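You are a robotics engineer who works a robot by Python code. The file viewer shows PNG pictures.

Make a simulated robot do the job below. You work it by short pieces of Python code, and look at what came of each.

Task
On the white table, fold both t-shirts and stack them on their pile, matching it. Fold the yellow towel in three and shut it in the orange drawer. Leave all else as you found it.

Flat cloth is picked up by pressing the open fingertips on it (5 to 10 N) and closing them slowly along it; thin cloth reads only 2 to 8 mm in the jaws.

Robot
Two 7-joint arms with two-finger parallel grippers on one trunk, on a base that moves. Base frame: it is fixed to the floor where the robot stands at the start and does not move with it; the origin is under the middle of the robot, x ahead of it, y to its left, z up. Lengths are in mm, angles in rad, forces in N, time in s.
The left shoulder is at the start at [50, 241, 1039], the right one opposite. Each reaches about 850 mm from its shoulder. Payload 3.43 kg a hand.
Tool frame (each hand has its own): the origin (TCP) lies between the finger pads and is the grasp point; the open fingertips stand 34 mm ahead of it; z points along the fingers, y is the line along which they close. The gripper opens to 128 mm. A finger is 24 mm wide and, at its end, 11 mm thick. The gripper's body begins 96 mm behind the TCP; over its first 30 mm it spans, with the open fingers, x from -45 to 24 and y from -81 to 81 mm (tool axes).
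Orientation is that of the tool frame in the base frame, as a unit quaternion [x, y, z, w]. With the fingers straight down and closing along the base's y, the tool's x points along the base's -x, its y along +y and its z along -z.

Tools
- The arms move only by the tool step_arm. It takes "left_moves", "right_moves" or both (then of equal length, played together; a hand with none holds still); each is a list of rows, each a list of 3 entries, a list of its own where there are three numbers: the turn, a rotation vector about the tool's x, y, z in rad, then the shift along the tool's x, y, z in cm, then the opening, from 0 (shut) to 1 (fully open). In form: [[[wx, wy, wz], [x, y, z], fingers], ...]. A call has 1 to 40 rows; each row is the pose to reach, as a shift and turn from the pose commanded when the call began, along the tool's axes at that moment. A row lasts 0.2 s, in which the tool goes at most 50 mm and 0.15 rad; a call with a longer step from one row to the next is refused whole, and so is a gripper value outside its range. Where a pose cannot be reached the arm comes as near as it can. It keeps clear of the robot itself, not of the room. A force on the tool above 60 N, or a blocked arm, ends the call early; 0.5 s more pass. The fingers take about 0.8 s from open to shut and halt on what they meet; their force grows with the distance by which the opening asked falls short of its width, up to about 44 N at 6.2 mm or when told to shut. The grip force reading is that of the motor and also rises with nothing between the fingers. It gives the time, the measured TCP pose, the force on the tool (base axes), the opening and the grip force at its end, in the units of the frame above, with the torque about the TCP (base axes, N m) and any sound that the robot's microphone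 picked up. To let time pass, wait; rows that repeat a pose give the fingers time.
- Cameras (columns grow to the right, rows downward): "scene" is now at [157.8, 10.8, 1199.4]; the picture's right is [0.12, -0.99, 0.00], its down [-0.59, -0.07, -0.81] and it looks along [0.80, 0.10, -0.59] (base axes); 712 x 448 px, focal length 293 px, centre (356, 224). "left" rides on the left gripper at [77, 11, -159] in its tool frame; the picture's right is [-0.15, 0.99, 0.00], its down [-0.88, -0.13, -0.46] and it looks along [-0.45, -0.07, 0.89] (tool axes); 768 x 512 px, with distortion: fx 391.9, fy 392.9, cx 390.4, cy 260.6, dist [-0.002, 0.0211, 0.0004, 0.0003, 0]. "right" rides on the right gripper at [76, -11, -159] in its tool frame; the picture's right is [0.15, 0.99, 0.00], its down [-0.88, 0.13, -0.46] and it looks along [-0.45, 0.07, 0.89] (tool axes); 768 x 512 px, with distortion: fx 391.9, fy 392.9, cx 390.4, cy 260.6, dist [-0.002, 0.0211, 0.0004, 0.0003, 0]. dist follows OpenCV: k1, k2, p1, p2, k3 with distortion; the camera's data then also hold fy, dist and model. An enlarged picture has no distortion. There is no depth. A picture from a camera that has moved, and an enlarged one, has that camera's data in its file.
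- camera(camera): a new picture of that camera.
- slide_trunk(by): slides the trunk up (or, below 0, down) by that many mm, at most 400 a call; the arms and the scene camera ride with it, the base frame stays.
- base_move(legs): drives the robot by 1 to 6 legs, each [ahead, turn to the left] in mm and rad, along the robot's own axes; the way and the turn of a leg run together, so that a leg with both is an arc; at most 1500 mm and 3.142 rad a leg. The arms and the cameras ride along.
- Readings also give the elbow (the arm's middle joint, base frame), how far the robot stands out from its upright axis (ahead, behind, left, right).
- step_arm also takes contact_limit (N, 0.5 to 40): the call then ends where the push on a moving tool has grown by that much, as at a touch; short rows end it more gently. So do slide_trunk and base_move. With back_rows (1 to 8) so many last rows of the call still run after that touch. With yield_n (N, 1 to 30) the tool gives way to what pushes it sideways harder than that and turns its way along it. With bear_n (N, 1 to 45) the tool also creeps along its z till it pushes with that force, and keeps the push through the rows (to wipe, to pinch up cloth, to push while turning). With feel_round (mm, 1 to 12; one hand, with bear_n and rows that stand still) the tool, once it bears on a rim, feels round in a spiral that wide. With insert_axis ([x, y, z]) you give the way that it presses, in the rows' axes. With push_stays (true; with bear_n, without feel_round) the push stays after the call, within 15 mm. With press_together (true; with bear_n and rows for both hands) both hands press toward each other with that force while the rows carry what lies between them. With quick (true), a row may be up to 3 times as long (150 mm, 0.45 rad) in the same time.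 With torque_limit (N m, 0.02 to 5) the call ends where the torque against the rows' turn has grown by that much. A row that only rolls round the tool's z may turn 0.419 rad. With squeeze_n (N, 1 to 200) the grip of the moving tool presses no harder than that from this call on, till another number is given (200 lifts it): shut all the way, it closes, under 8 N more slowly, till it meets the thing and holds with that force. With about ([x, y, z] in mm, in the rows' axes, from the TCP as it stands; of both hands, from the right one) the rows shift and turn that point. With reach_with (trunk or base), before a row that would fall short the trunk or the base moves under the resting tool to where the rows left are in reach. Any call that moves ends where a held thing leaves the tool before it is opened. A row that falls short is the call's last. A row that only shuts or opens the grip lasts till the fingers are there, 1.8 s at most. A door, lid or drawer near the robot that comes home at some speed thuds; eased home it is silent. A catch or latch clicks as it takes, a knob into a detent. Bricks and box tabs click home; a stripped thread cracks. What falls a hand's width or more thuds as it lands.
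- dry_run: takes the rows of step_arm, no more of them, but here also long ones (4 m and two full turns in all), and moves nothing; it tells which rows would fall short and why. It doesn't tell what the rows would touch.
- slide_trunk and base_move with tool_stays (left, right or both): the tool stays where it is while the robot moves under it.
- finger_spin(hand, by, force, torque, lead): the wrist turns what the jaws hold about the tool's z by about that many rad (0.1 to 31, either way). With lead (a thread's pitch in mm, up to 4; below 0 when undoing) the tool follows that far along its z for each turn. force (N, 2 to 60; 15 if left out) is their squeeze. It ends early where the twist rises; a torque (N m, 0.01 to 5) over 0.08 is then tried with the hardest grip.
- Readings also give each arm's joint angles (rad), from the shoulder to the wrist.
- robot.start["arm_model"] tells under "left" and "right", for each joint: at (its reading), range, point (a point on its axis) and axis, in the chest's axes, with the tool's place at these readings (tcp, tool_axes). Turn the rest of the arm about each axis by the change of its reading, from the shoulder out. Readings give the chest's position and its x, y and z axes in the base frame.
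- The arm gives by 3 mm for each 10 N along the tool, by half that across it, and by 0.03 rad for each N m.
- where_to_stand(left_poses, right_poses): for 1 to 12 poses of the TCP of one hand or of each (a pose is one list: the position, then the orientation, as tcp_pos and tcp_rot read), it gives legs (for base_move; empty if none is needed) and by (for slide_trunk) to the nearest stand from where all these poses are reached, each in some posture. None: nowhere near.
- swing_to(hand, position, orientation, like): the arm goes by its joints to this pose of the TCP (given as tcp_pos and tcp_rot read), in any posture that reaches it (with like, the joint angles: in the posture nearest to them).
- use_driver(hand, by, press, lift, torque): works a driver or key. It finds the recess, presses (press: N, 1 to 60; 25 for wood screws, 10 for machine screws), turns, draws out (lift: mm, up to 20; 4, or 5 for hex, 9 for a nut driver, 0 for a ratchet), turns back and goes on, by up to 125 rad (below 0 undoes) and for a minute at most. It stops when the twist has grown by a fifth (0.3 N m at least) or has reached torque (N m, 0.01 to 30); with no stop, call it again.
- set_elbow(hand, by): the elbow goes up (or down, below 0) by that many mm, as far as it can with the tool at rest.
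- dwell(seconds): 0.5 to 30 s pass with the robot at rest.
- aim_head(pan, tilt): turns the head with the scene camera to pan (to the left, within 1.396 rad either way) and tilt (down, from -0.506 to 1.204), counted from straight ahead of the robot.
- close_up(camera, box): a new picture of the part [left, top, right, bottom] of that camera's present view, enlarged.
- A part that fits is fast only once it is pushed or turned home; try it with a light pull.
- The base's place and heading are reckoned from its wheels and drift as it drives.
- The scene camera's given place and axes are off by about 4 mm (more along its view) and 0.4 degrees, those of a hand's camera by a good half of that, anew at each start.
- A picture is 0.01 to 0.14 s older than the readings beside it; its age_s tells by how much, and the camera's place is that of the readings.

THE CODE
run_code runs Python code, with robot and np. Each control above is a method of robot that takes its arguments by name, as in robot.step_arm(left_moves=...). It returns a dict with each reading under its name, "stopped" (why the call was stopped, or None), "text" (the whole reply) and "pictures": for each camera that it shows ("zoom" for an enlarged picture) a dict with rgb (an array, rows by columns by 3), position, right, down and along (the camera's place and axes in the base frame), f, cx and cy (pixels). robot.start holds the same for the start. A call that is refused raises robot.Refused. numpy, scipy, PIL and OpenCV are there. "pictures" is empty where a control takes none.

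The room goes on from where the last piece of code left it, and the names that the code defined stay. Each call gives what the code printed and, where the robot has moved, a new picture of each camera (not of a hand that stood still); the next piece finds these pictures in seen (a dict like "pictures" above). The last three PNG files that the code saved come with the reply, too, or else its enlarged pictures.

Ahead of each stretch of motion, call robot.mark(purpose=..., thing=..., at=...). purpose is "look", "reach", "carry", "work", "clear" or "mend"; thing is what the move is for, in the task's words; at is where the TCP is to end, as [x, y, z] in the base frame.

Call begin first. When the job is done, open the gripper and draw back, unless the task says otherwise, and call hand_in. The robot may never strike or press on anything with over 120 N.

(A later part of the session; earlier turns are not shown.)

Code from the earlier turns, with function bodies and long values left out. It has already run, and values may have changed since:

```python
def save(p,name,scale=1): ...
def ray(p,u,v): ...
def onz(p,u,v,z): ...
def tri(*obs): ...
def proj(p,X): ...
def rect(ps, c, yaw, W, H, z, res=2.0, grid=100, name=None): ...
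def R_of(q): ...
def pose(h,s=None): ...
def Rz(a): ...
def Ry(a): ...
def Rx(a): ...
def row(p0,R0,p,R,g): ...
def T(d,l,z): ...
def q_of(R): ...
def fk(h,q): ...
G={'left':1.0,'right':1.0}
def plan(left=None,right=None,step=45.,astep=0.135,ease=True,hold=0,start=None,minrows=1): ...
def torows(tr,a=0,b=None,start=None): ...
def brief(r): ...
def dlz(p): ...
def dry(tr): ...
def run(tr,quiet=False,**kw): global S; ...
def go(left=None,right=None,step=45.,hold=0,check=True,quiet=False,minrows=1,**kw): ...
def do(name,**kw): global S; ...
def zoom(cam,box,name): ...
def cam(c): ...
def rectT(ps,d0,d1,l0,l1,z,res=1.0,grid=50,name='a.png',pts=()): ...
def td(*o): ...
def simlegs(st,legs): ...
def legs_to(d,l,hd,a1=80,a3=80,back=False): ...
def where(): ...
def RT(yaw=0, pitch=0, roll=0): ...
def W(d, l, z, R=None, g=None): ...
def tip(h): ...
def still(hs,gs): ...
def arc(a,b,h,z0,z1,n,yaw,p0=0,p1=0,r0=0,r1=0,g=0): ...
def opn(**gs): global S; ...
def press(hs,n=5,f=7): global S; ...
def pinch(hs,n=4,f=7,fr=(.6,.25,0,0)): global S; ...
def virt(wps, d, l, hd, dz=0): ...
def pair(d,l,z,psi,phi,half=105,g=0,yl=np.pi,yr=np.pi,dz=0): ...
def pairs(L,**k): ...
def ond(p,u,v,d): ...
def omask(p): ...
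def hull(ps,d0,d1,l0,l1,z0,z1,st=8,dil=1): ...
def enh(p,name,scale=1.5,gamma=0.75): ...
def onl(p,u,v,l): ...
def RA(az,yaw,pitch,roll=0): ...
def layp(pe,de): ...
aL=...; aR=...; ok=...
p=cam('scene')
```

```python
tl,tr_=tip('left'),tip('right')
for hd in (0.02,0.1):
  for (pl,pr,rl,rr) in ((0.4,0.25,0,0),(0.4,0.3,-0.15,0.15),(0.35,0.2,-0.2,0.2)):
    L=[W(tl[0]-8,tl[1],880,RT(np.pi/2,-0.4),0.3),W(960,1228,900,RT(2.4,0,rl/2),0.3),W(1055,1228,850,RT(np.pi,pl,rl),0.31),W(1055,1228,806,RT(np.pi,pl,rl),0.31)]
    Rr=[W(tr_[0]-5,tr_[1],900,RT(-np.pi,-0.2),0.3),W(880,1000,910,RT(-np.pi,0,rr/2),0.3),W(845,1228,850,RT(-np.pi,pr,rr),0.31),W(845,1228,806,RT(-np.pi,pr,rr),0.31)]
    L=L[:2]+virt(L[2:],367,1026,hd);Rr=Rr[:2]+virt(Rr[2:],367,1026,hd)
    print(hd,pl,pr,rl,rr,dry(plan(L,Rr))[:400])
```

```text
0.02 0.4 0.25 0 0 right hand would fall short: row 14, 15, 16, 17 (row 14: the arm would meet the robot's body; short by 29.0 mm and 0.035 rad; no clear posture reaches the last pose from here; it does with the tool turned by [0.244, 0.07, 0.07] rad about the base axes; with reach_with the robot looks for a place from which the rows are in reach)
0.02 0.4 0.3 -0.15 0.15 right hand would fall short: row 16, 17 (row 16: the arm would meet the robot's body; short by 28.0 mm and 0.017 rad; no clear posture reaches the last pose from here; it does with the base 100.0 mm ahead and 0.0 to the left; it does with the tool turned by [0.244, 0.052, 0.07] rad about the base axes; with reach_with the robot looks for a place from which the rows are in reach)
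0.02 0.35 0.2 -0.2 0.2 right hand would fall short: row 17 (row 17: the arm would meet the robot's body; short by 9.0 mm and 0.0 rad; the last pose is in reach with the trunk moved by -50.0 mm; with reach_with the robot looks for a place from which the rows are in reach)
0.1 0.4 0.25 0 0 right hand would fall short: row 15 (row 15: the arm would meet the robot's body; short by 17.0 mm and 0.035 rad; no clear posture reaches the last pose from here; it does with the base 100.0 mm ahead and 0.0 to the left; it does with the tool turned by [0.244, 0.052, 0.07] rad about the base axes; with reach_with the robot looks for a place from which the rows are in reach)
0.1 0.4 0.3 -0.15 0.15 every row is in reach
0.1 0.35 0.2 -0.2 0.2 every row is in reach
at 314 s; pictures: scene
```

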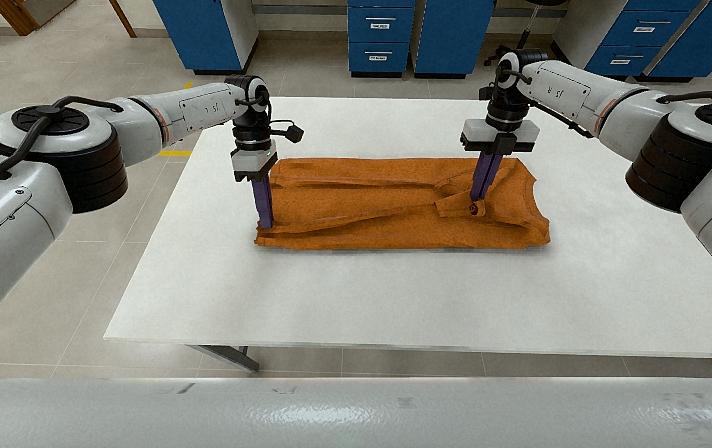

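```python
for hd in (0.15,0.2,0.3):
  for (pl,pr,rl,rr) in ((0.4,0.3,0,0),(0.35,0.15,0,0),(0.3,0.1,0,0)):
    L=[W(tl[0]-8,tl[1],880,RT(np.pi/2,-0.4),0.3),W(960,1228,900,RT(2.4,0,rl/2),0.3),W(1055,1228,850,RT(np.pi,pl,rl),0.31),W(1055,1228,806,RT(np.pi,pl,rl),0.31)]
    Rr=[W(tr_[0]-5,tr_[1],900,RT(-np.pi,-0.2),0.3),W(880,1000,910,RT(-np.pi,0,rr/2),0.3),W(845,1228,850,RT(-np.pi,pr,rr),0.31),W(845,1228,806,RT(-np.pi,pr,rr),0.31)]
    L=L[:2]+virt(L[2:],367,1026,hd);Rr=Rr[:2]+virt(Rr[2:],367,1026,hd)
    print(hd,pl,pr,rl,rr,dry(plan(L,Rr))[:200])
print()
for (d0,l0,hd) in ((367,1026,-0.6),(367,1026,-0.7),(385,950,-0.6),(385,950,-0.5)):
  for (pl,pr,rl,rr) in ((0.5,0.2,-0.3,-0.3),(0.4,0.15,-0.4,-0.3),(0.4,0.15,-0.5,-0.3)):
    L=[W(tl[0]-8,tl[1],880,RT(np.pi/2,-0.4),0.3),W(960,1228,900,RT(2.4,0,0),0.3),W(1062,700,900,RT(np.pi,pl,rl),0.31),W(1062,655,825,RT(np.pi,pl,rl),0.31)]
    Rr=[W(tr_[0]-5,tr_[1],900,RT(-np.pi,-0.2),0.3),W(880,900,910,RT(-np.pi,0,0),0.3),W(852,700,900,RT(-np.pi,pr,rr),0.31),W(852,655,825,RT(-np.pi,pr,rr),0.31)]
    L=L[:2]+virt(L[2:],d0,l0,hd);Rr=Rr[:2]+virt(Rr[2:],d0,l0,hd)
    print(d0,l0,hd,pl,pr,rl,rr,dry(plan(L,Rr))[:200])
```

```text
0.15 0.4 0.3 0 0 every row is in reach
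0.15 0.35 0.15 0 0 left hand would fall short: row 14, 15, 16 (row 14: the arm would meet the other arm; short by 12.0 mm and 0.07 rad; another posture of the arm reaches the last pose; with reach_with the robot looks f
0.15 0.3 0.1 0 0 left hand would fall short: row 14, 15, 16 (row 14: the arm would meet the other arm; short by 24.0 mm and 0.122 rad; the last pose is in reach with the trunk moved by -50.0 mm; with reach_with the ro
0.2 0.4 0.3 0 0 left hand would fall short: row 16 (row 16: the arm would meet the other arm; short by 13.0 mm and 0.0 rad; another posture of the arm reaches the last pose; with reach_with the robot looks for a plac
0.2 0.35 0.15 0 0 left hand would fall short: row 14, 15, 16 (row 14: the arm would meet the other arm; short by 27.0 mm and 0.122 rad; the last pose is in reach with the trunk moved by -50.0 mm; with reach_with the ro
0.2 0.3 0.1 0 0 left hand would fall short: row 13, 14, 15, 16 (row 13: the arm is stretched; short by 9.0 mm and 0.035 rad; the last pose is in reach with the trunk moved by -100.0 mm; with reach_with the robot look
0.3 0.4 0.3 0 0 left hand would fall short: row 17, 18, 19, 20 (row 17: the arm is stretched; short by 31.0 mm and 0.087 rad; the last pose is in reach with the trunk moved by -100.0 mm; with reach_with the robot loo
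0.3 0.35 0.15 0 0 left hand would fall short: row 16, 17, 18, 19, 20 (row 16: the arm is stretched; short by 16.0 mm and 0.035 rad; no clear posture reaches the last pose from here; it does with the base 100.0 mm ahead
0.3 0.3 0.1 0 0 left hand would fall short: row 16, 17, 18, 19, 20 (row 16: joint 4 at its end (1 is at the shoulder); short by 34.0 mm and 0.052 rad; no clear posture reaches the last pose from here; it does with th

367 1026 -0.6 0.5 0.2 -0.3 -0.3 left hand would fall short: row 23, 24, 25, 26 (row 23: the arm would meet the other arm; short by 15.0 mm and 0.122 rad; the last pose is in reach with the trunk moved by -150.0 mm; with reach_with t
367 1026 -0.6 0.4 0.15 -0.4 -0.3 left hand would fall short: row 25, 26 (row 25: joint 4 at its end (1 is at the shoulder); short by 13.0 mm and 0.0 rad; the last pose is in reach with the trunk moved by -100.0 mm; with reach_with th
367 1026 -0.6 0.4 0.15 -0.5 -0.3 left hand would fall short: row 26 (row 26: joint 4 at its end (1 is at the shoulder); short by 11.0 mm and 0.0 rad; the last pose is in reach with the trunk moved by -50.0 mm; with reach_with the rob
367 1026 -0.7 0.5 0.2 -0.3 -0.3 every row is in reach
367 1026 -0.7 0.4 0.15 -0.4 -0.3 every row is in reach
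367 1026 -0.7 0.4 0.15 -0.5 -0.3 every row is in reach
385 950 -0.6 0.5 0.2 -0.3 -0.3 left hand would fall short: row 22, 23, 24, 25, 26 (row 22: the arm would meet the other arm; short by 4.0 mm and 0.052 rad; another posture of the arm reaches the last pose; with reach_with the robot
385 950 -0.6 0.4 0.15 -0.4 -0.3 every row is in reach
385 950 -0.6 0.4 0.15 -0.5 -0.3 every row is in reach
385 950 -0.5 0.5 0.2 -0.3 -0.3 left hand would fall short: row 22, 23, 24, 25 (row 22: the arm would meet the other arm; short by 12.0 mm and 0.105 rad; another posture of the arm reaches the last pose; with reach_with the robot lo
385 950 -0.5 0.4 0.15 -0.4 -0.3 every row is in reach
385 950 -0.5 0.4 0.15 -0.5 -0.3 every row is in reach
at 314 s; pictures: scene
```

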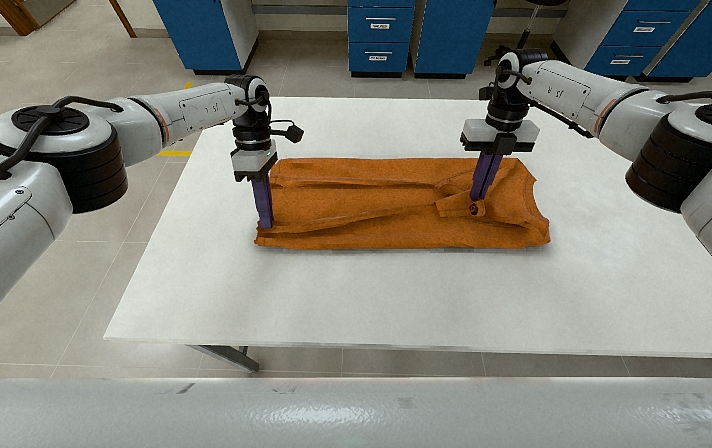

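```python
robot.mark(purpose='clear',thing='orange t-shirt',at=T(900,1200,930).tolist())
opn(left=0.28,right=0.28)
go(left=[W(tl[0]-12,tl[1],850,RT(np.pi/2,-0.42),0.3),W(880,1215,905,RT(1.9,-0.2),0.31),W(960,1190,915,RT(2.5,0.1),0.31)],
   right=[W(tr_[0]-4,tr_[1],875,RT(-np.pi,-0.25),0.3),W(925,775,925,RT(-np.pi,-0.1),0.31),W(900,860,930,RT(-np.pi,0.05),0.31)])
robot.mark(purpose='reach',thing='orange t-shirt hem corners',at=T(1055,1228,840).tolist())
do('base_move',legs=[[0,0.13]]); where()
p=cam('scene'); enh(p,'s.png',2)
rectT([p],700,1200,500,1400,803,res=0.8,name='a.png')
```

```text
t=321.7 stop=None
 left: pos [ 590.5 1408.5  947.3] dlz [ 956.8 1190.5  947.3] F [-1.8, -0.8, -0.8] w 38.9 gf 0.0 q [1.69, 0.38, -1.94, 1.18, -1.4, 1.25, 0.1]
 right: pos [ 626.  1074.6  964.2] dlz [898.6 859.8 964.2] F [0.9, -1.5, 0.4] w 39.3 gf 0.0 q [1.59, 0.59, -1.67, 1.49, -1.58, 1.45, 0.93] | [] {"left joints allow a turn about the tool's z of": [2.967, -2.967], "right joints allow a turn about the tool's z of": [2.094, -3.84]}
t=322.9 stop=None
 left: pos [ 544.1 1473.7  947.2] dlz [ 930.2 1265.9  947.2] F [-1.6, -0.8, -0.3] w 38.9 gf 0.1 q [1.69, 0.38, -1.94, 1.17, -1.4, 1.25, 0.09]
 right: pos [ 622.8 1147.5  964.1] dlz [915.7 930.7 964.1] F [-0.4, -0.3, 0.4] w 39.3 gf 0.2 q [1.59, 0.59, -1.67, 1.49, -1.58, 1.45, 0.93] | [] {}
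 base [69.3, 1085.5, 0.427] chest [69.0, 1084.2, 1224.3] out [650.0, 280.0, 410.0, 460.0] head [0.0, 0.979]
robot d,l,hd [ 366.6 1024.1] 0.147
at 323 s; pictures: scene, right, left, s.png, a.png
```

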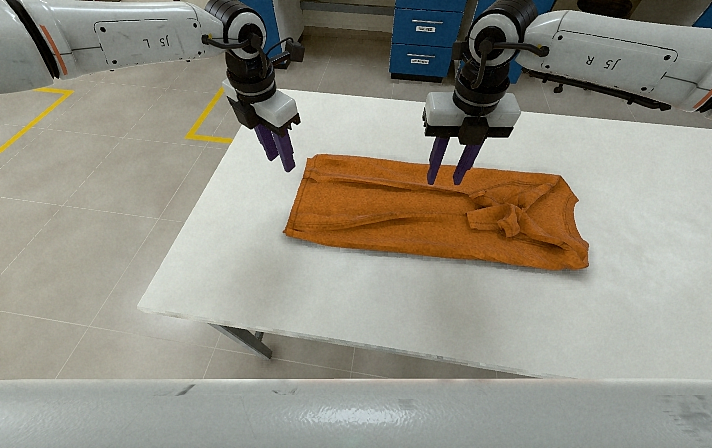

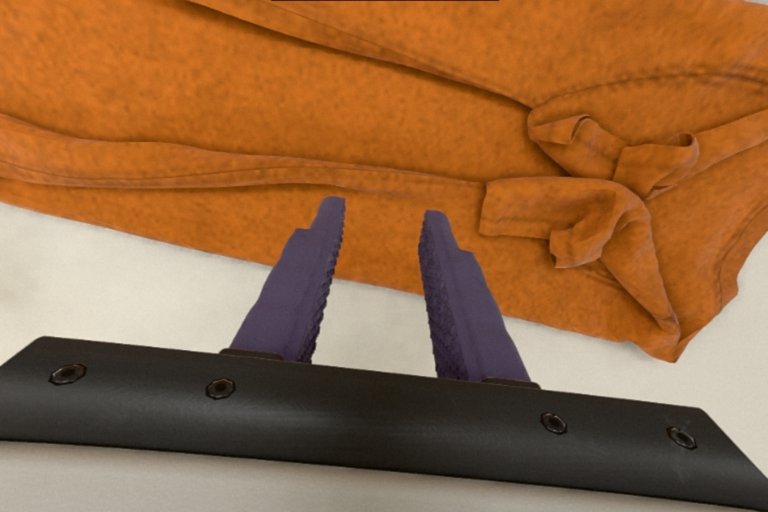

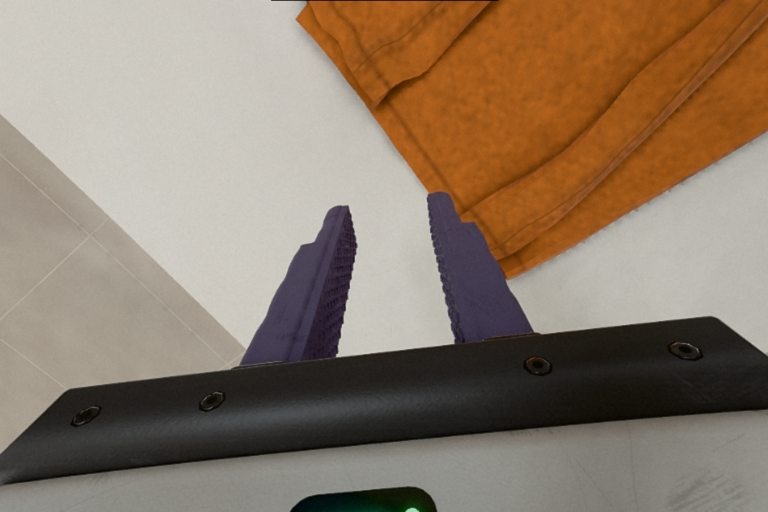

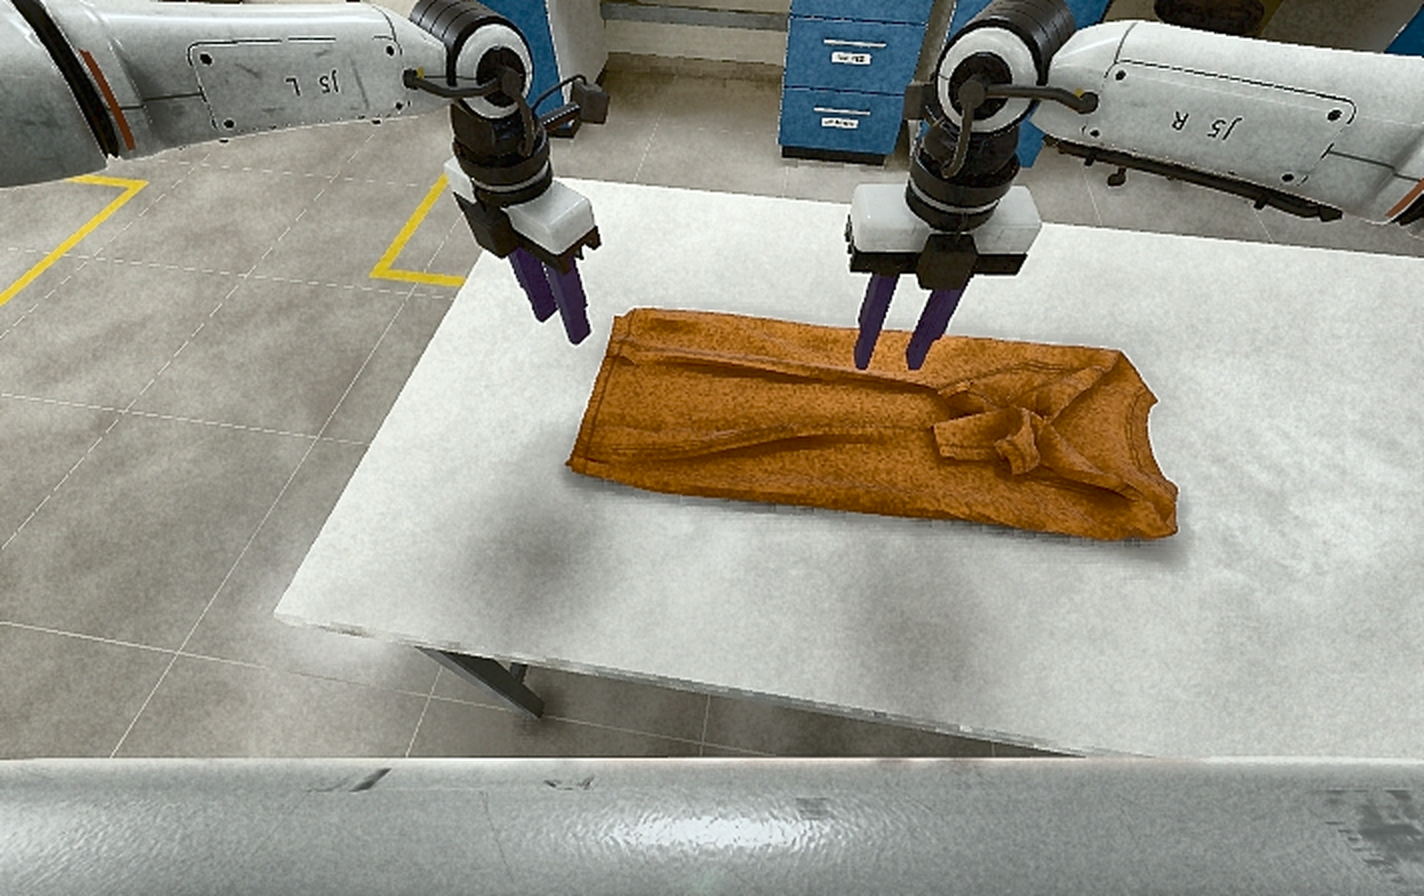

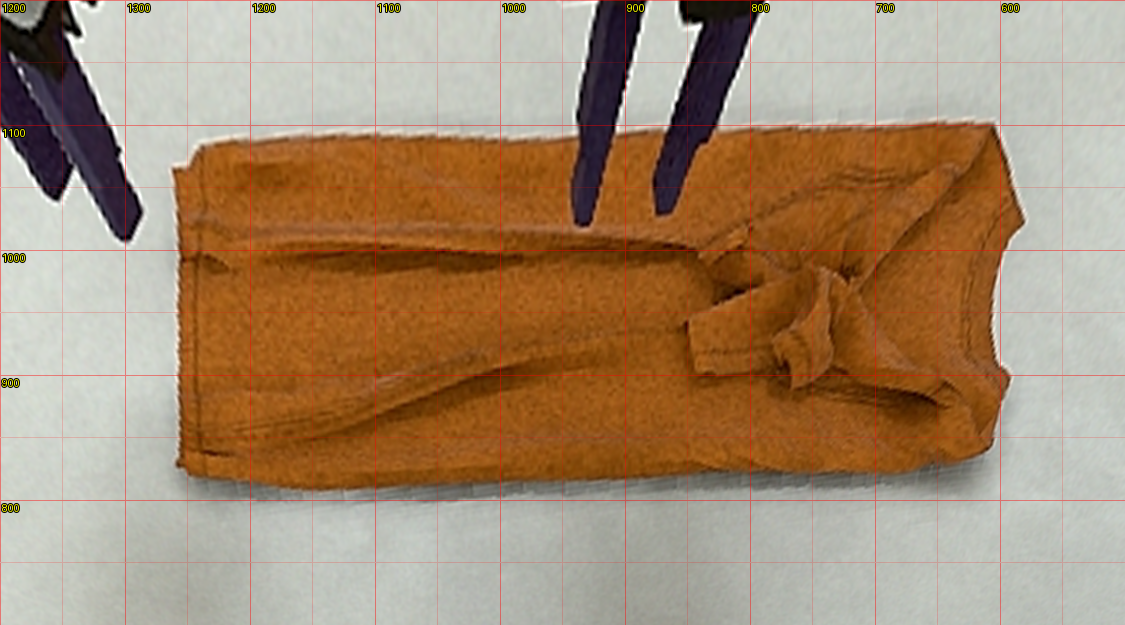

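```python
pl=cam('left'); pr=cam('right')
rectT([pl],780,1130,1080,1330,803,res=0.4,name='a.png')
rectT([pr],780,1130,550,1100,805,res=0.55,name='b.png')
```

```text
at 323 s; pictures: a.png, b.png
```

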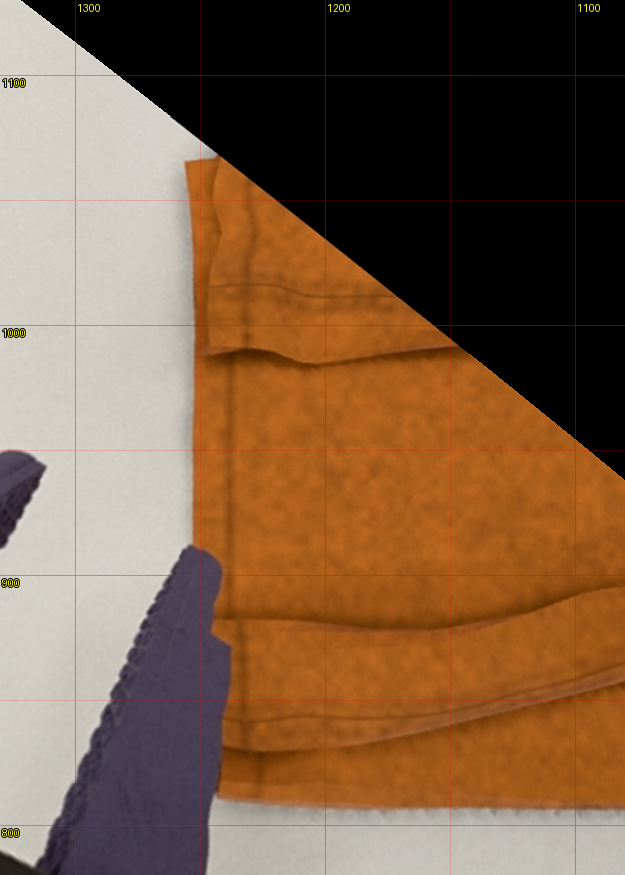

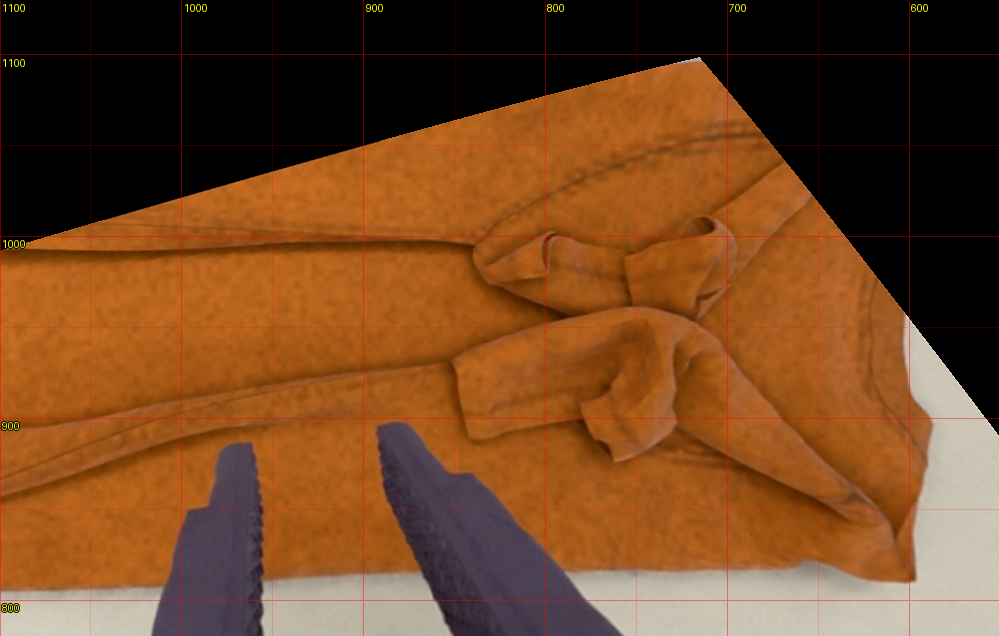

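```python
robot.mark(purpose='reach',thing='orange t-shirt hem corners',at=T(1048,1227,838).tolist())
L=[W(1010,1245,895,RT(2.9,0.3),0.31),W(1048,1227,845,RT(np.pi,0.4),0.31),W(1048,1227,815,RT(np.pi,0.4),0.31)]
Rr=[W(850,1120,910,RT(-np.pi,0.22),0.31),W(838,1227,845,RT(-np.pi,0.3),0.31),W(838,1227,815,RT(-np.pi,0.3),0.31)]
print(dry(plan(L,Rr)))
go(L,Rr)
print(tip('left'),tip('right'))
```

```text
every row is in reach
t=325.6 stop=None
 left: pos [ 655.8 1464.9  846.6] dlz [1035.1 1226.6  846.6] F [-1.6, -0.4, 0.0] w 38.9 gf 0.1 q [1.42, 0.1, -1.96, 0.69, -1.58, 0.84, 0.55]
 right: pos [ 456.5 1408.1  848.1] dlz [ 827.9 1227.1  848.1] F [-0.7, 0.8, 1.3] w 39.3 gf 0.0 q [1.36, -0.29, -1.84, 1.01, -1.95, 1.28, 1.57] | [] {"left joints allow a turn about the tool's z of": [3.491, -2.443], "right joints allow a turn about the tool's z of": [1.396, -0.873]}
[1048.4 1226.7  815.3] [ 837.8 1227.1  815.6]
at 326 s; pictures: scene, right, left
```

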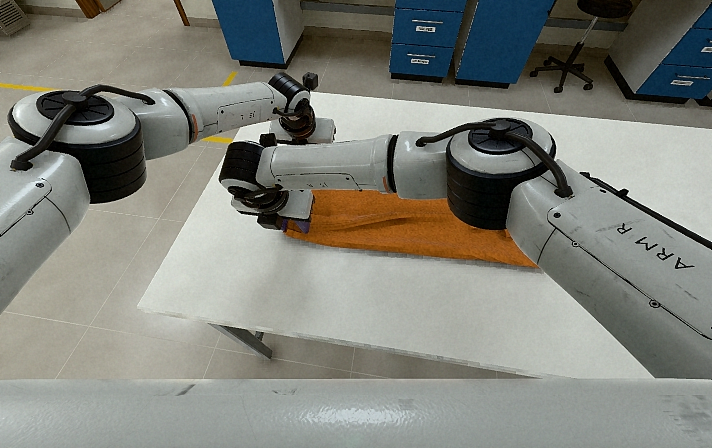

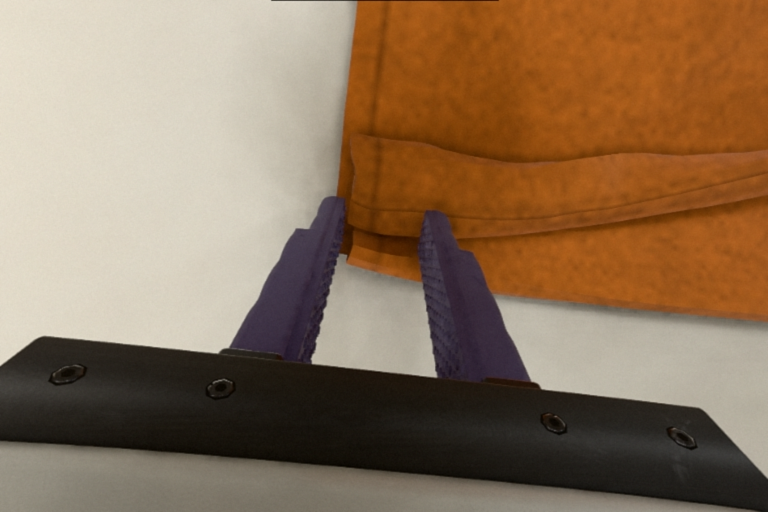

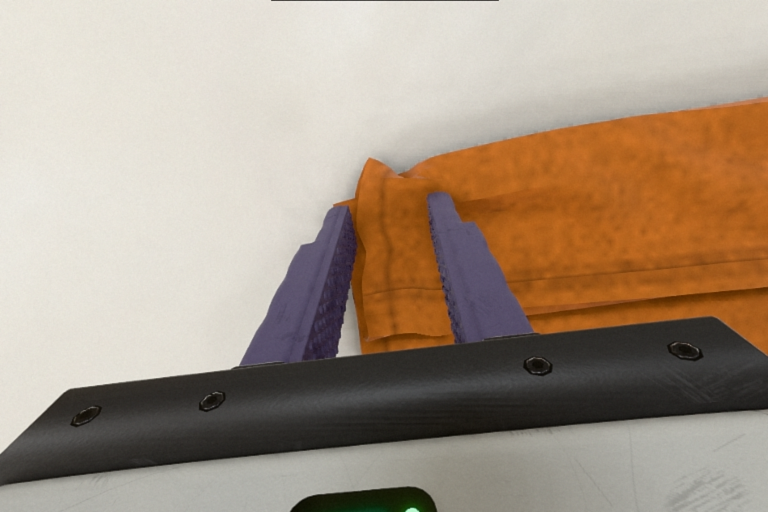

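```python
pinch(['left','right'],n=6)
```

```text
t=330.5 stop=None
 left: pos [ 660.4 1465.9  839.9] dlz [1039.8 1226.3  839.9] F [-1.4, 0.2, 6.8] w 5.7 gf 28.9 q [1.39, 0.07, -1.94, 0.62, -1.57, 0.83, 0.51]
 right: pos [ 459.5 1408.5  839.5] dlz [ 830.9 1226.7  839.5] F [-1.8, -0.5, 7.0] w 4.8 gf 33.0 q [1.34, -0.3, -1.85, 0.97, -1.96, 1.26, 1.56] | [] {'left_mean force': [-2.58, -0.33, 4.6], 'right_mean force': [-1.34, 0.19, 4.77], "left joints allow a turn about the tool's z of": [3.491, -2.443], "right joints allow a turn about the tool's z of": [1.396, 0.0]}
[array([1053.4, 1226.3,  808.8]), array([ 841. , 1226.6,  807. ])]
at 331 s; pictures: scene, right, left
```

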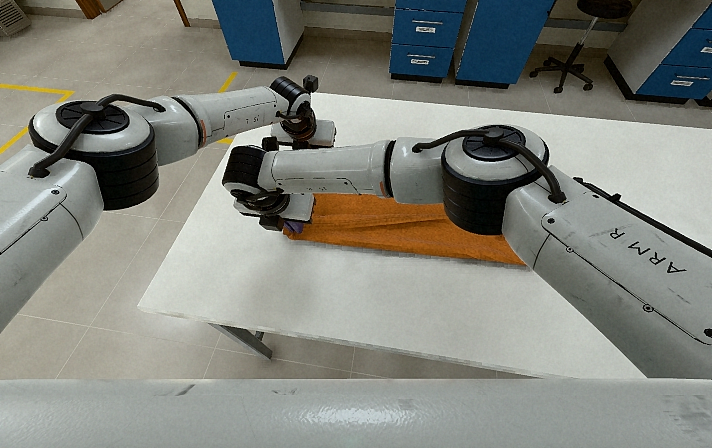

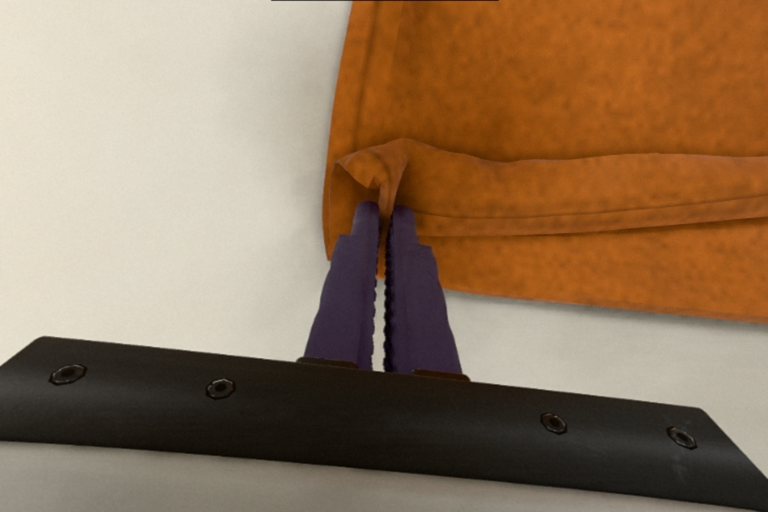

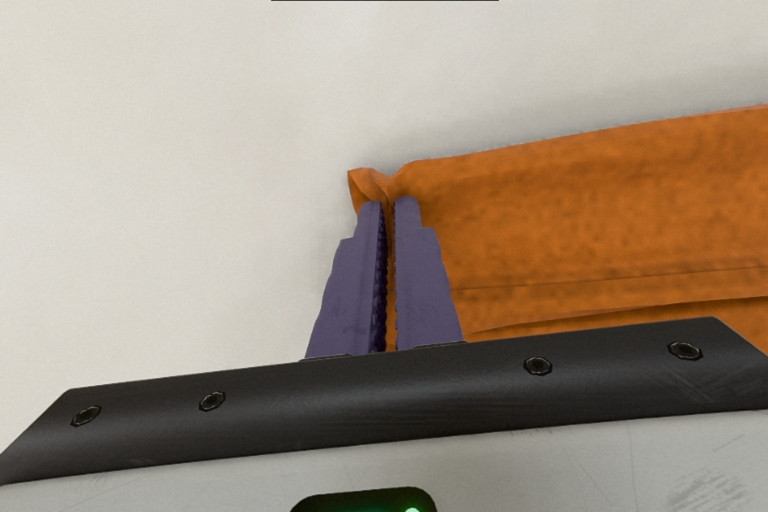

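```python
def hf(l,z,pl,pr,rl,rr,dl=0):
    return W(1053+dl,l,z,RT(np.pi,pl,rl),0),W(841+dl,l,z,RT(-np.pi,pr,rr),0)
def mk(Ls):
    o=[hf(*x) for x in Ls]; return [a for a,b in o],[b for a,b in o]
for la in (960,930):
  for (pl_,pr_,rl,rr) in ((0.45,0.2,-0.5,0.3),(0.5,0.2,-0.4,0.2),(0.55,0.3,-0.5,0.4)):
    first=[(1212,845,0.42,0.3,-0.05,0.05,0),(1150,905,0.45,0.28,-0.2,0.15,1),(1060,945,pl_,pr_,rl*0.8,rr*.8,3),(la,958,pl_,pr_,rl,rr,5)]
    L,Rr=mk(first)
    t1=dry(plan(L,Rr))[:160]
    out=[]
    for hd in (-0.55,-0.65):
        L2=L+[virt(L[-1:],367,1024,h)[0] for h in np.linspace(0.147,hd,5)[1:]];R2=Rr+[virt(Rr[-1:],367,1024,h)[0] for h in np.linspace(0.147,hd,5)[1:]]
        a,b=mk([(830,945,0.45,0.2,-0.5,0.0,8),(730,900,0.42,0.15,-0.5,-0.2,10),(655,828,0.4,0.15,-0.5,-0.3,12)])
        out.append(dry(plan(L2+virt(a,367,1024,hd),R2+virt(b,367,1024,hd)))[:160])
    print(la,pl_,pr_,rl,rr,'\n  ',t1,'\n  ',out[0],'\n  ',out[1])
```

```text
960 0.45 0.2 -0.5 0.3 
   every row is in reach 
   left hand would fall short: row 32, 33 (row 32: the arm is stretched; short by 17.0 mm and 0.0 rad; the last pose is in reach with the trunk moved by -100.0 mm; 
   every row is in reach
960 0.5 0.2 -0.4 0.2 
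   every row is in reach 
   left hand would fall short: row 31, 32 (row 31: the arm is stretched; short by 16.0 mm and 0.0 rad; the last pose is in reach with the trunk moved by -100.0 mm; 
   every row is in reach
960 0.55 0.3 -0.5 0.4 
   every row is in reach 
   left hand would fall short: row 32, 33 (row 32: the arm is stretched; short by 16.0 mm and 0.0 rad; the last pose is in reach with the trunk moved by -100.0 mm; 
   every row is in reach
930 0.45 0.2 -0.5 0.3 
   left hand would fall short: row 10 (row 10: the arm would meet the robot's body; short by 11.0 mm and 0.0 rad; no clear posture reaches the last pose from here; 
   left hand would fall short: row 10, 31, 32 (row 10: the arm would meet the robot's body; short by 12.0 mm and 0.017 rad; the last pose is in reach with the trun 
   left hand would fall short: row 10, 11 (row 10: the arm would meet the robot's body; short by 7.0 mm and 0.0 rad; another posture of the arm reaches the last po
930 0.5 0.2 -0.4 0.2 
   left hand would fall short: row 10 (row 10: the arm would meet the robot's body; short by 15.0 mm and 0.017 rad; no clear posture reaches the last pose from her 
   left hand would fall short: row 10, 11, 31, 32 (row 10: the arm would meet the robot's body; short by 15.0 mm and 0.017 rad; the last pose is in reach with the  
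   left hand would fall short: row 10, 11 (row 10: the arm would meet the robot's body; short by 15.0 mm and 0.017 rad; another posture of the arm reaches the last
930 0.55 0.3 -0.5 0.4 
   every row is in reach 
   left hand would fall short: row 32, 33 (row 32: the arm is stretched; short by 16.0 mm and 0.0 rad; the last pose is in reach with the trunk moved by -100.0 mm; 
   every row is in reach
at 331 s; pictures: scene
```

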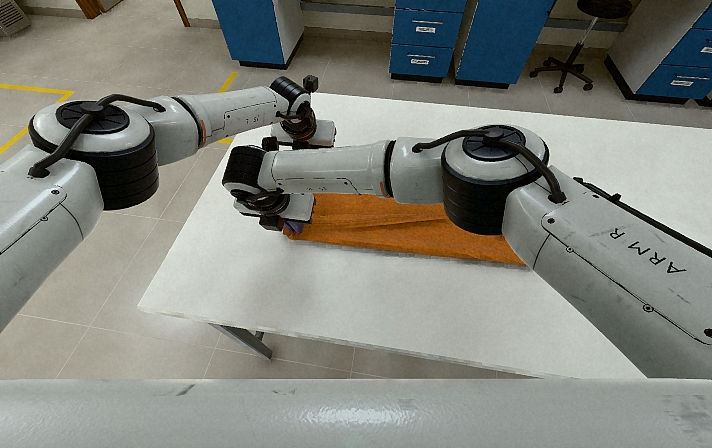

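```python
robot.mark(purpose='work',thing='orange t-shirt',at=T(1058,655,855).tolist())
L,Rr=mk([(1212,845,0.42,0.3,-0.05,0.05,0),(1150,905,0.45,0.28,-0.2,0.12,1),(1060,945,0.5,0.22,-0.36,0.2,3),(955,958,0.5,0.2,-0.45,0.25,5)])
go(L,Rr,step=35)
p=cam('scene'); enh(p,'s.png',2)
```

```text
t=333.1 stop=None
 left: pos [ 733.4 1217.4  979.5] dlz [1041.3  967.3  979.5] F [-0.2, 1.2, 0.4] w 5.2 gf 27.1 q [1.52, -0.21, -1.74, 0.63, -1.48, 0.78, 0.8]
 right: pos [ 546.1 1141.9  987.2] dlz [840.4 946.5 987.2] F [-1.1, 2.1, -0.1] w 4.8 gf 32.8 q [1.56, 0.87, -1.61, 2.03, -1.73, 1.24, 1.36] | [] {"left joints allow a turn about the tool's z of": [3.665, -2.269], "right joints allow a turn about the tool's z of": [1.571, -4.363]}
at 334 s; pictures: scene, right, left, s.png
```

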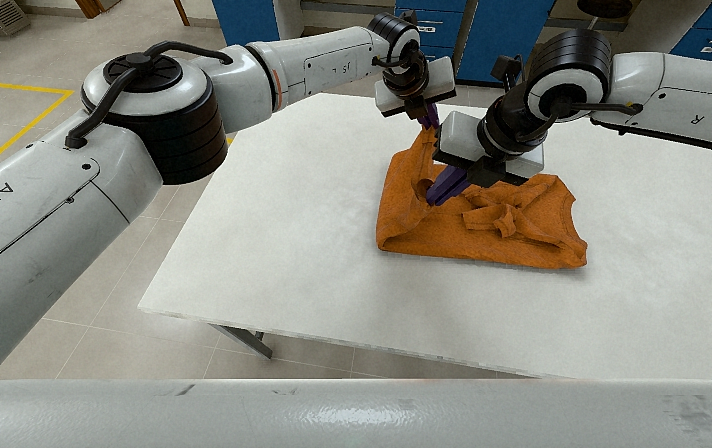

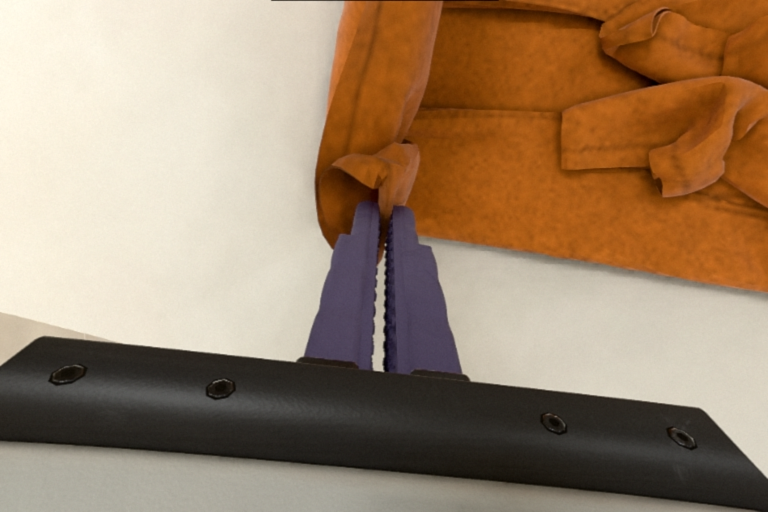

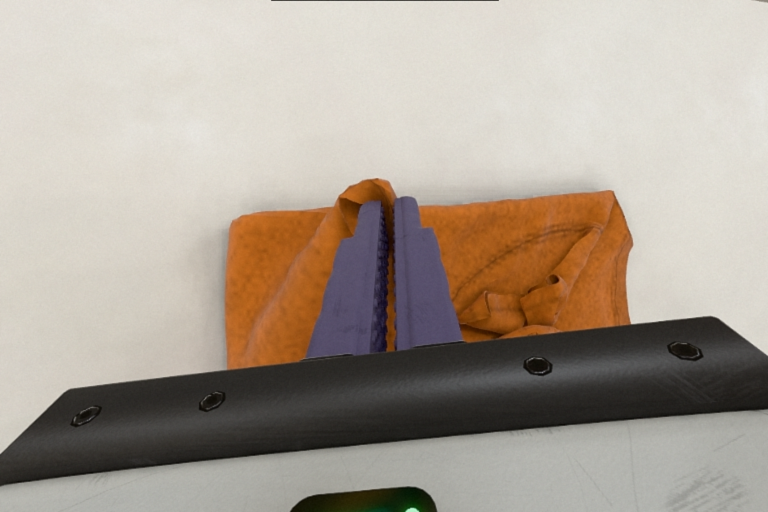

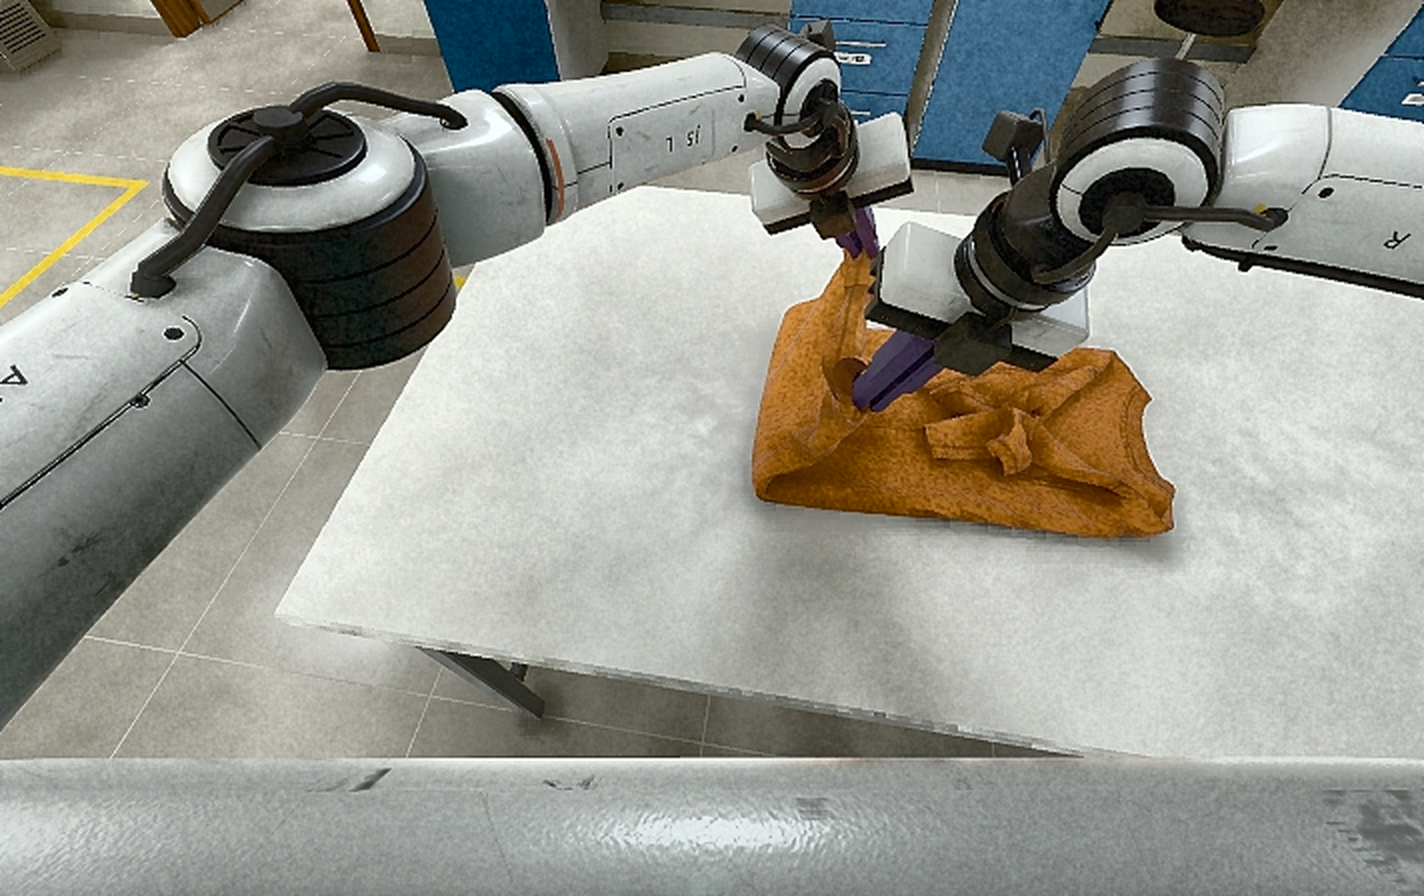

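```python
do('base_move',legs=[[0,-0.8]],tool_stays='both'); where(); print(tip('left'),tip('right'))
p=cam('scene'); 
rectT([p],700,1200,500,1200,803,res=0.7,name='a.png')
a,b=mk([(830,945,0.45,0.2,-0.5,0.0,8),(730,900,0.42,0.15,-0.5,-0.2,10),(660,828,0.4,0.15,-0.5,-0.3,12)])
print(dry(plan(a,b)))
```

```text
t=340.8 stop=None
 left: pos [ 733.5 1220.7  979.2] dlz [1042.3  970.5  979.2] F [-1.0, 0.2, -1.2] w 5.2 gf 27.1 q [1.84, 1.18, -2.09, 1.83, -2.02, 0.78, 1.63]
 right: pos [ 546.3 1143.3  986.9] dlz [841.  947.8 986.9] F [-1.1, -1.1, -0.4] w 4.8 gf 32.3 q [1.53, -0.27, -1.56, 1.1, -1.56, 1.25, 0.73] | [] {}
 base [70.8, 1084.5, -0.368] chest [69.2, 1084.1, 1223.7] out [610.0, 280.0, 590.0, 300.0] head [0.0, 0.979]
robot d,l,hd [ 367.8 1022.7] -0.648
[1058.2  957.5  952.1] [847.7 956.2 954.7]
every row is in reach
at 341 s; pictures: scene, a.png
```

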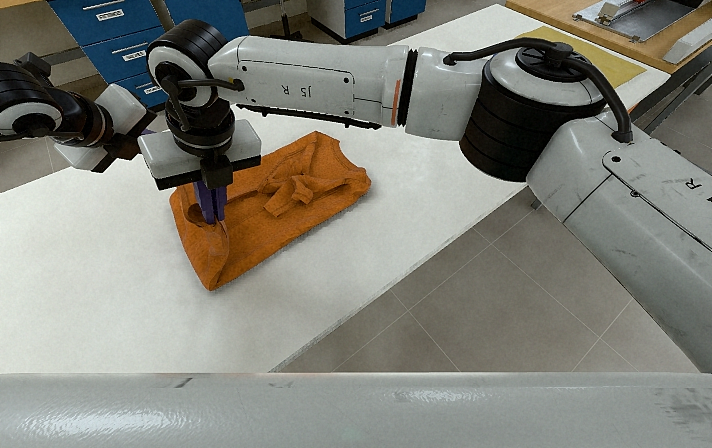

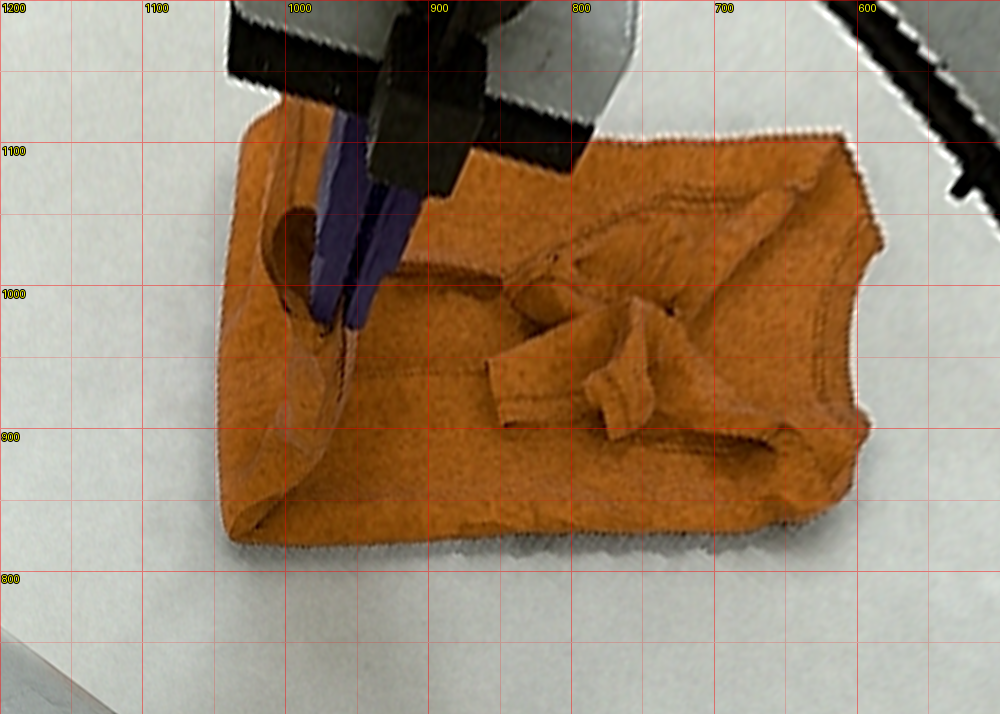

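```python
a,b=mk([(830,942,0.45,0.2,-0.5,0.0,8),(730,898,0.42,0.15,-0.5,-0.2,11),(662,832,0.4,0.15,-0.5,-0.3,13)])
go(a,b,step=32)
print(tip('left'),tip('right'))
p=cam('scene'); 
rectT([p],700,1200,500,1200,810,res=0.7,name='a.png')
```

```text
t=343.9 stop=None
 left: pos [824.2 941.7 859.6] dlz [1052.3  677.3  859.6] F [-2.7, 0.5, 0.3] w 5.2 gf 26.4 q [1.35, 0.11, -1.85, 0.51, -1.61, 0.62, 1.28]
 right: pos [630.  880.5 864.6] dlz [848.8 672.1 864.6] F [-0.7, 1.7, 1.3] w 4.6 gf 31.8 q [1.44, -0.13, -1.9, 0.85, -1.81, 1.23, 0.43] | [] {"left joints allow a turn about the tool's z of": [4.189, -1.745], "right joints allow a turn about the tool's z of": [2.618, -3.316]}
[1065.6  662.3  832.1] [854.  662.3 832.5]
at 344 s; pictures: scene, right, left, a.png
```

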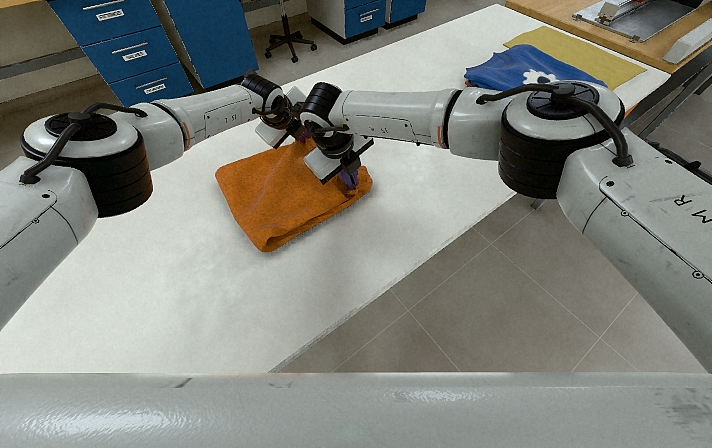

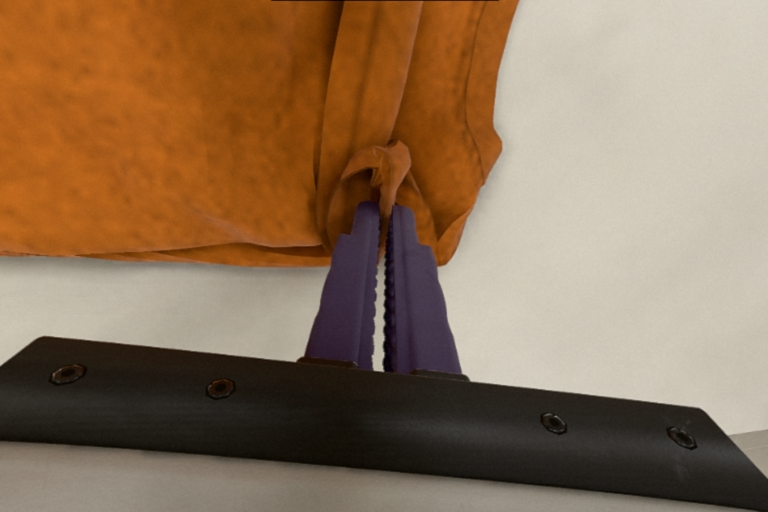

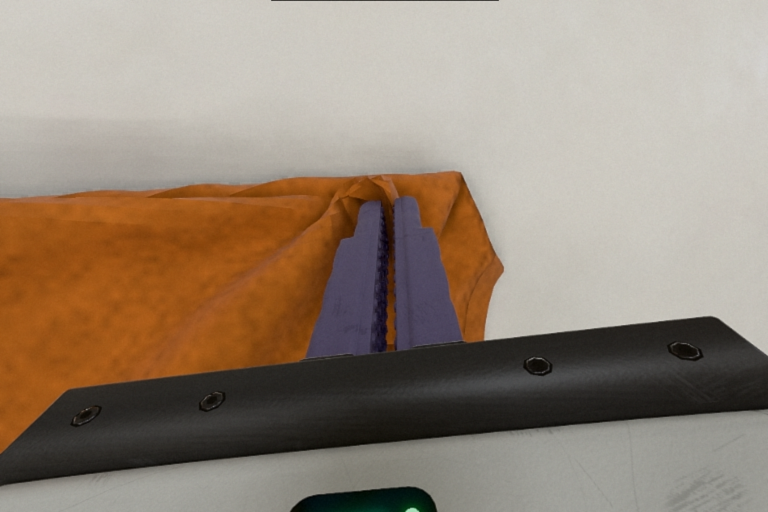

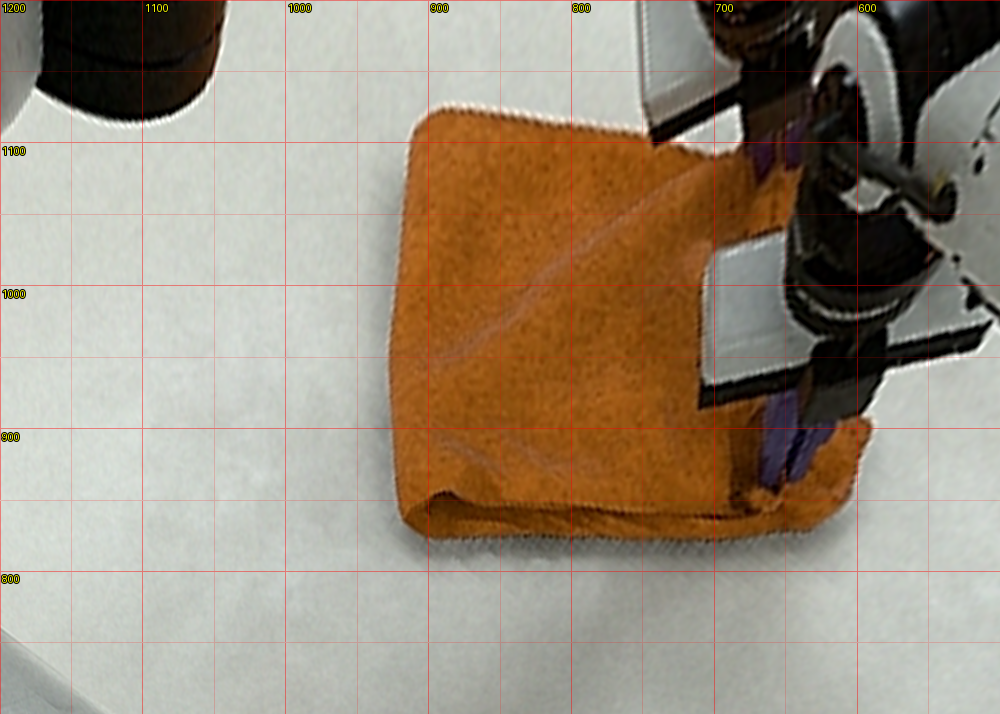

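```python
tl,tr_=tip('left'),tip('right')
L0=[W(tl[0]-8,tl[1]+12,875,RT(np.pi,0.4,-0.5),0.3),W(1030,760,935,RT(np.pi,0.35,-0.45),0.34),W(935,850,950,RT(np.pi-0.5,0.2,-0.3),0.37)]
R0=[W(tr_[0]-3,tr_[1]+8,875,RT(-np.pi,0.15,-0.3),0.3),W(840,640,935,RT(-np.pi-0.2,0.15,-0.3),0.34),W(810,560,950,RT(-np.pi-0.5,0.15,-0.3),0.37)]
print(dry(plan(L0,R0)))
for hd in (-0.1,0.0,0.1,0.2):
  for pl_,pr_ in ((0.1,0.35),(0.25,0.4),(0.0,0.3)):
    a=[W(855,935,880,RT(np.pi,pl_,-0.2),0.37),W(855,912,806,RT(np.pi,pl_,-0.2),0.37)]
    b=[W(1063,935,880,RT(-np.pi,pr_,-0.2),0.37),W(1063,908,806,RT(-np.pi,pr_,-0.2),0.37)]
    print(hd,pl_,pr_,dry(plan(L0+virt(a,368,1023,hd),R0+virt(b,368,1023,hd)))[:170])
```

```text
every row is in reach
-0.1 0.1 0.35 right hand would fall short: row 16, 17, 18, 19, 20 (row 16: the arm is stretched; short by 6.0 mm and 0.0 rad; the last pose is in reach with the trunk moved by -100.0 m
-0.1 0.25 0.4 left hand would fall short: row 17, 18 (row 17: the arm would meet the other arm; short by 28.0 mm and 0.017 rad; another posture of the arm reaches the last pose; with r
-0.1 0.0 0.3 right hand would fall short: row 16, 17, 18, 19, 20 (row 16: the arm is stretched; short by 18.0 mm and 0.0 rad; no clear posture reaches the last pose from here; it does
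0.0 0.1 0.35 right hand would fall short: row 19 (row 19: the arm would meet the other arm; short by 16.0 mm and 0.0 rad; another posture of the arm reaches the last pose; with reach_
0.0 0.25 0.4 right hand would fall short: row 19 (row 19: the arm would meet the other arm; short by 16.0 mm and 0.0 rad; another posture of the arm reaches the last pose; with reach_
0.0 0.0 0.3 left hand would fall short: row 19 (row 19: the arm would meet the other arm; short by 19.0 mm and 0.017 rad; the last pose is in reach with the trunk moved by -350.0 mm;
0.1 0.1 0.35 every row is in reach
0.1 0.25 0.4 every row is in reach
0.1 0.0 0.3 every row is in reach
0.2 0.1 0.35 left hand would fall short: row 23 (row 23: the arm would meet the robot's body; short by 14.0 mm and 0.0 rad; no clear posture reaches the last pose from here; it does w
0.2 0.25 0.4 every row is in reach
0.2 0.0 0.3 left hand would fall short: row 22, 23 (row 22: the arm would meet the robot's body; short by 8.0 mm and 0.0 rad; no clear posture reaches the last pose from here; it doe
at 345 s; pictures: scene
```

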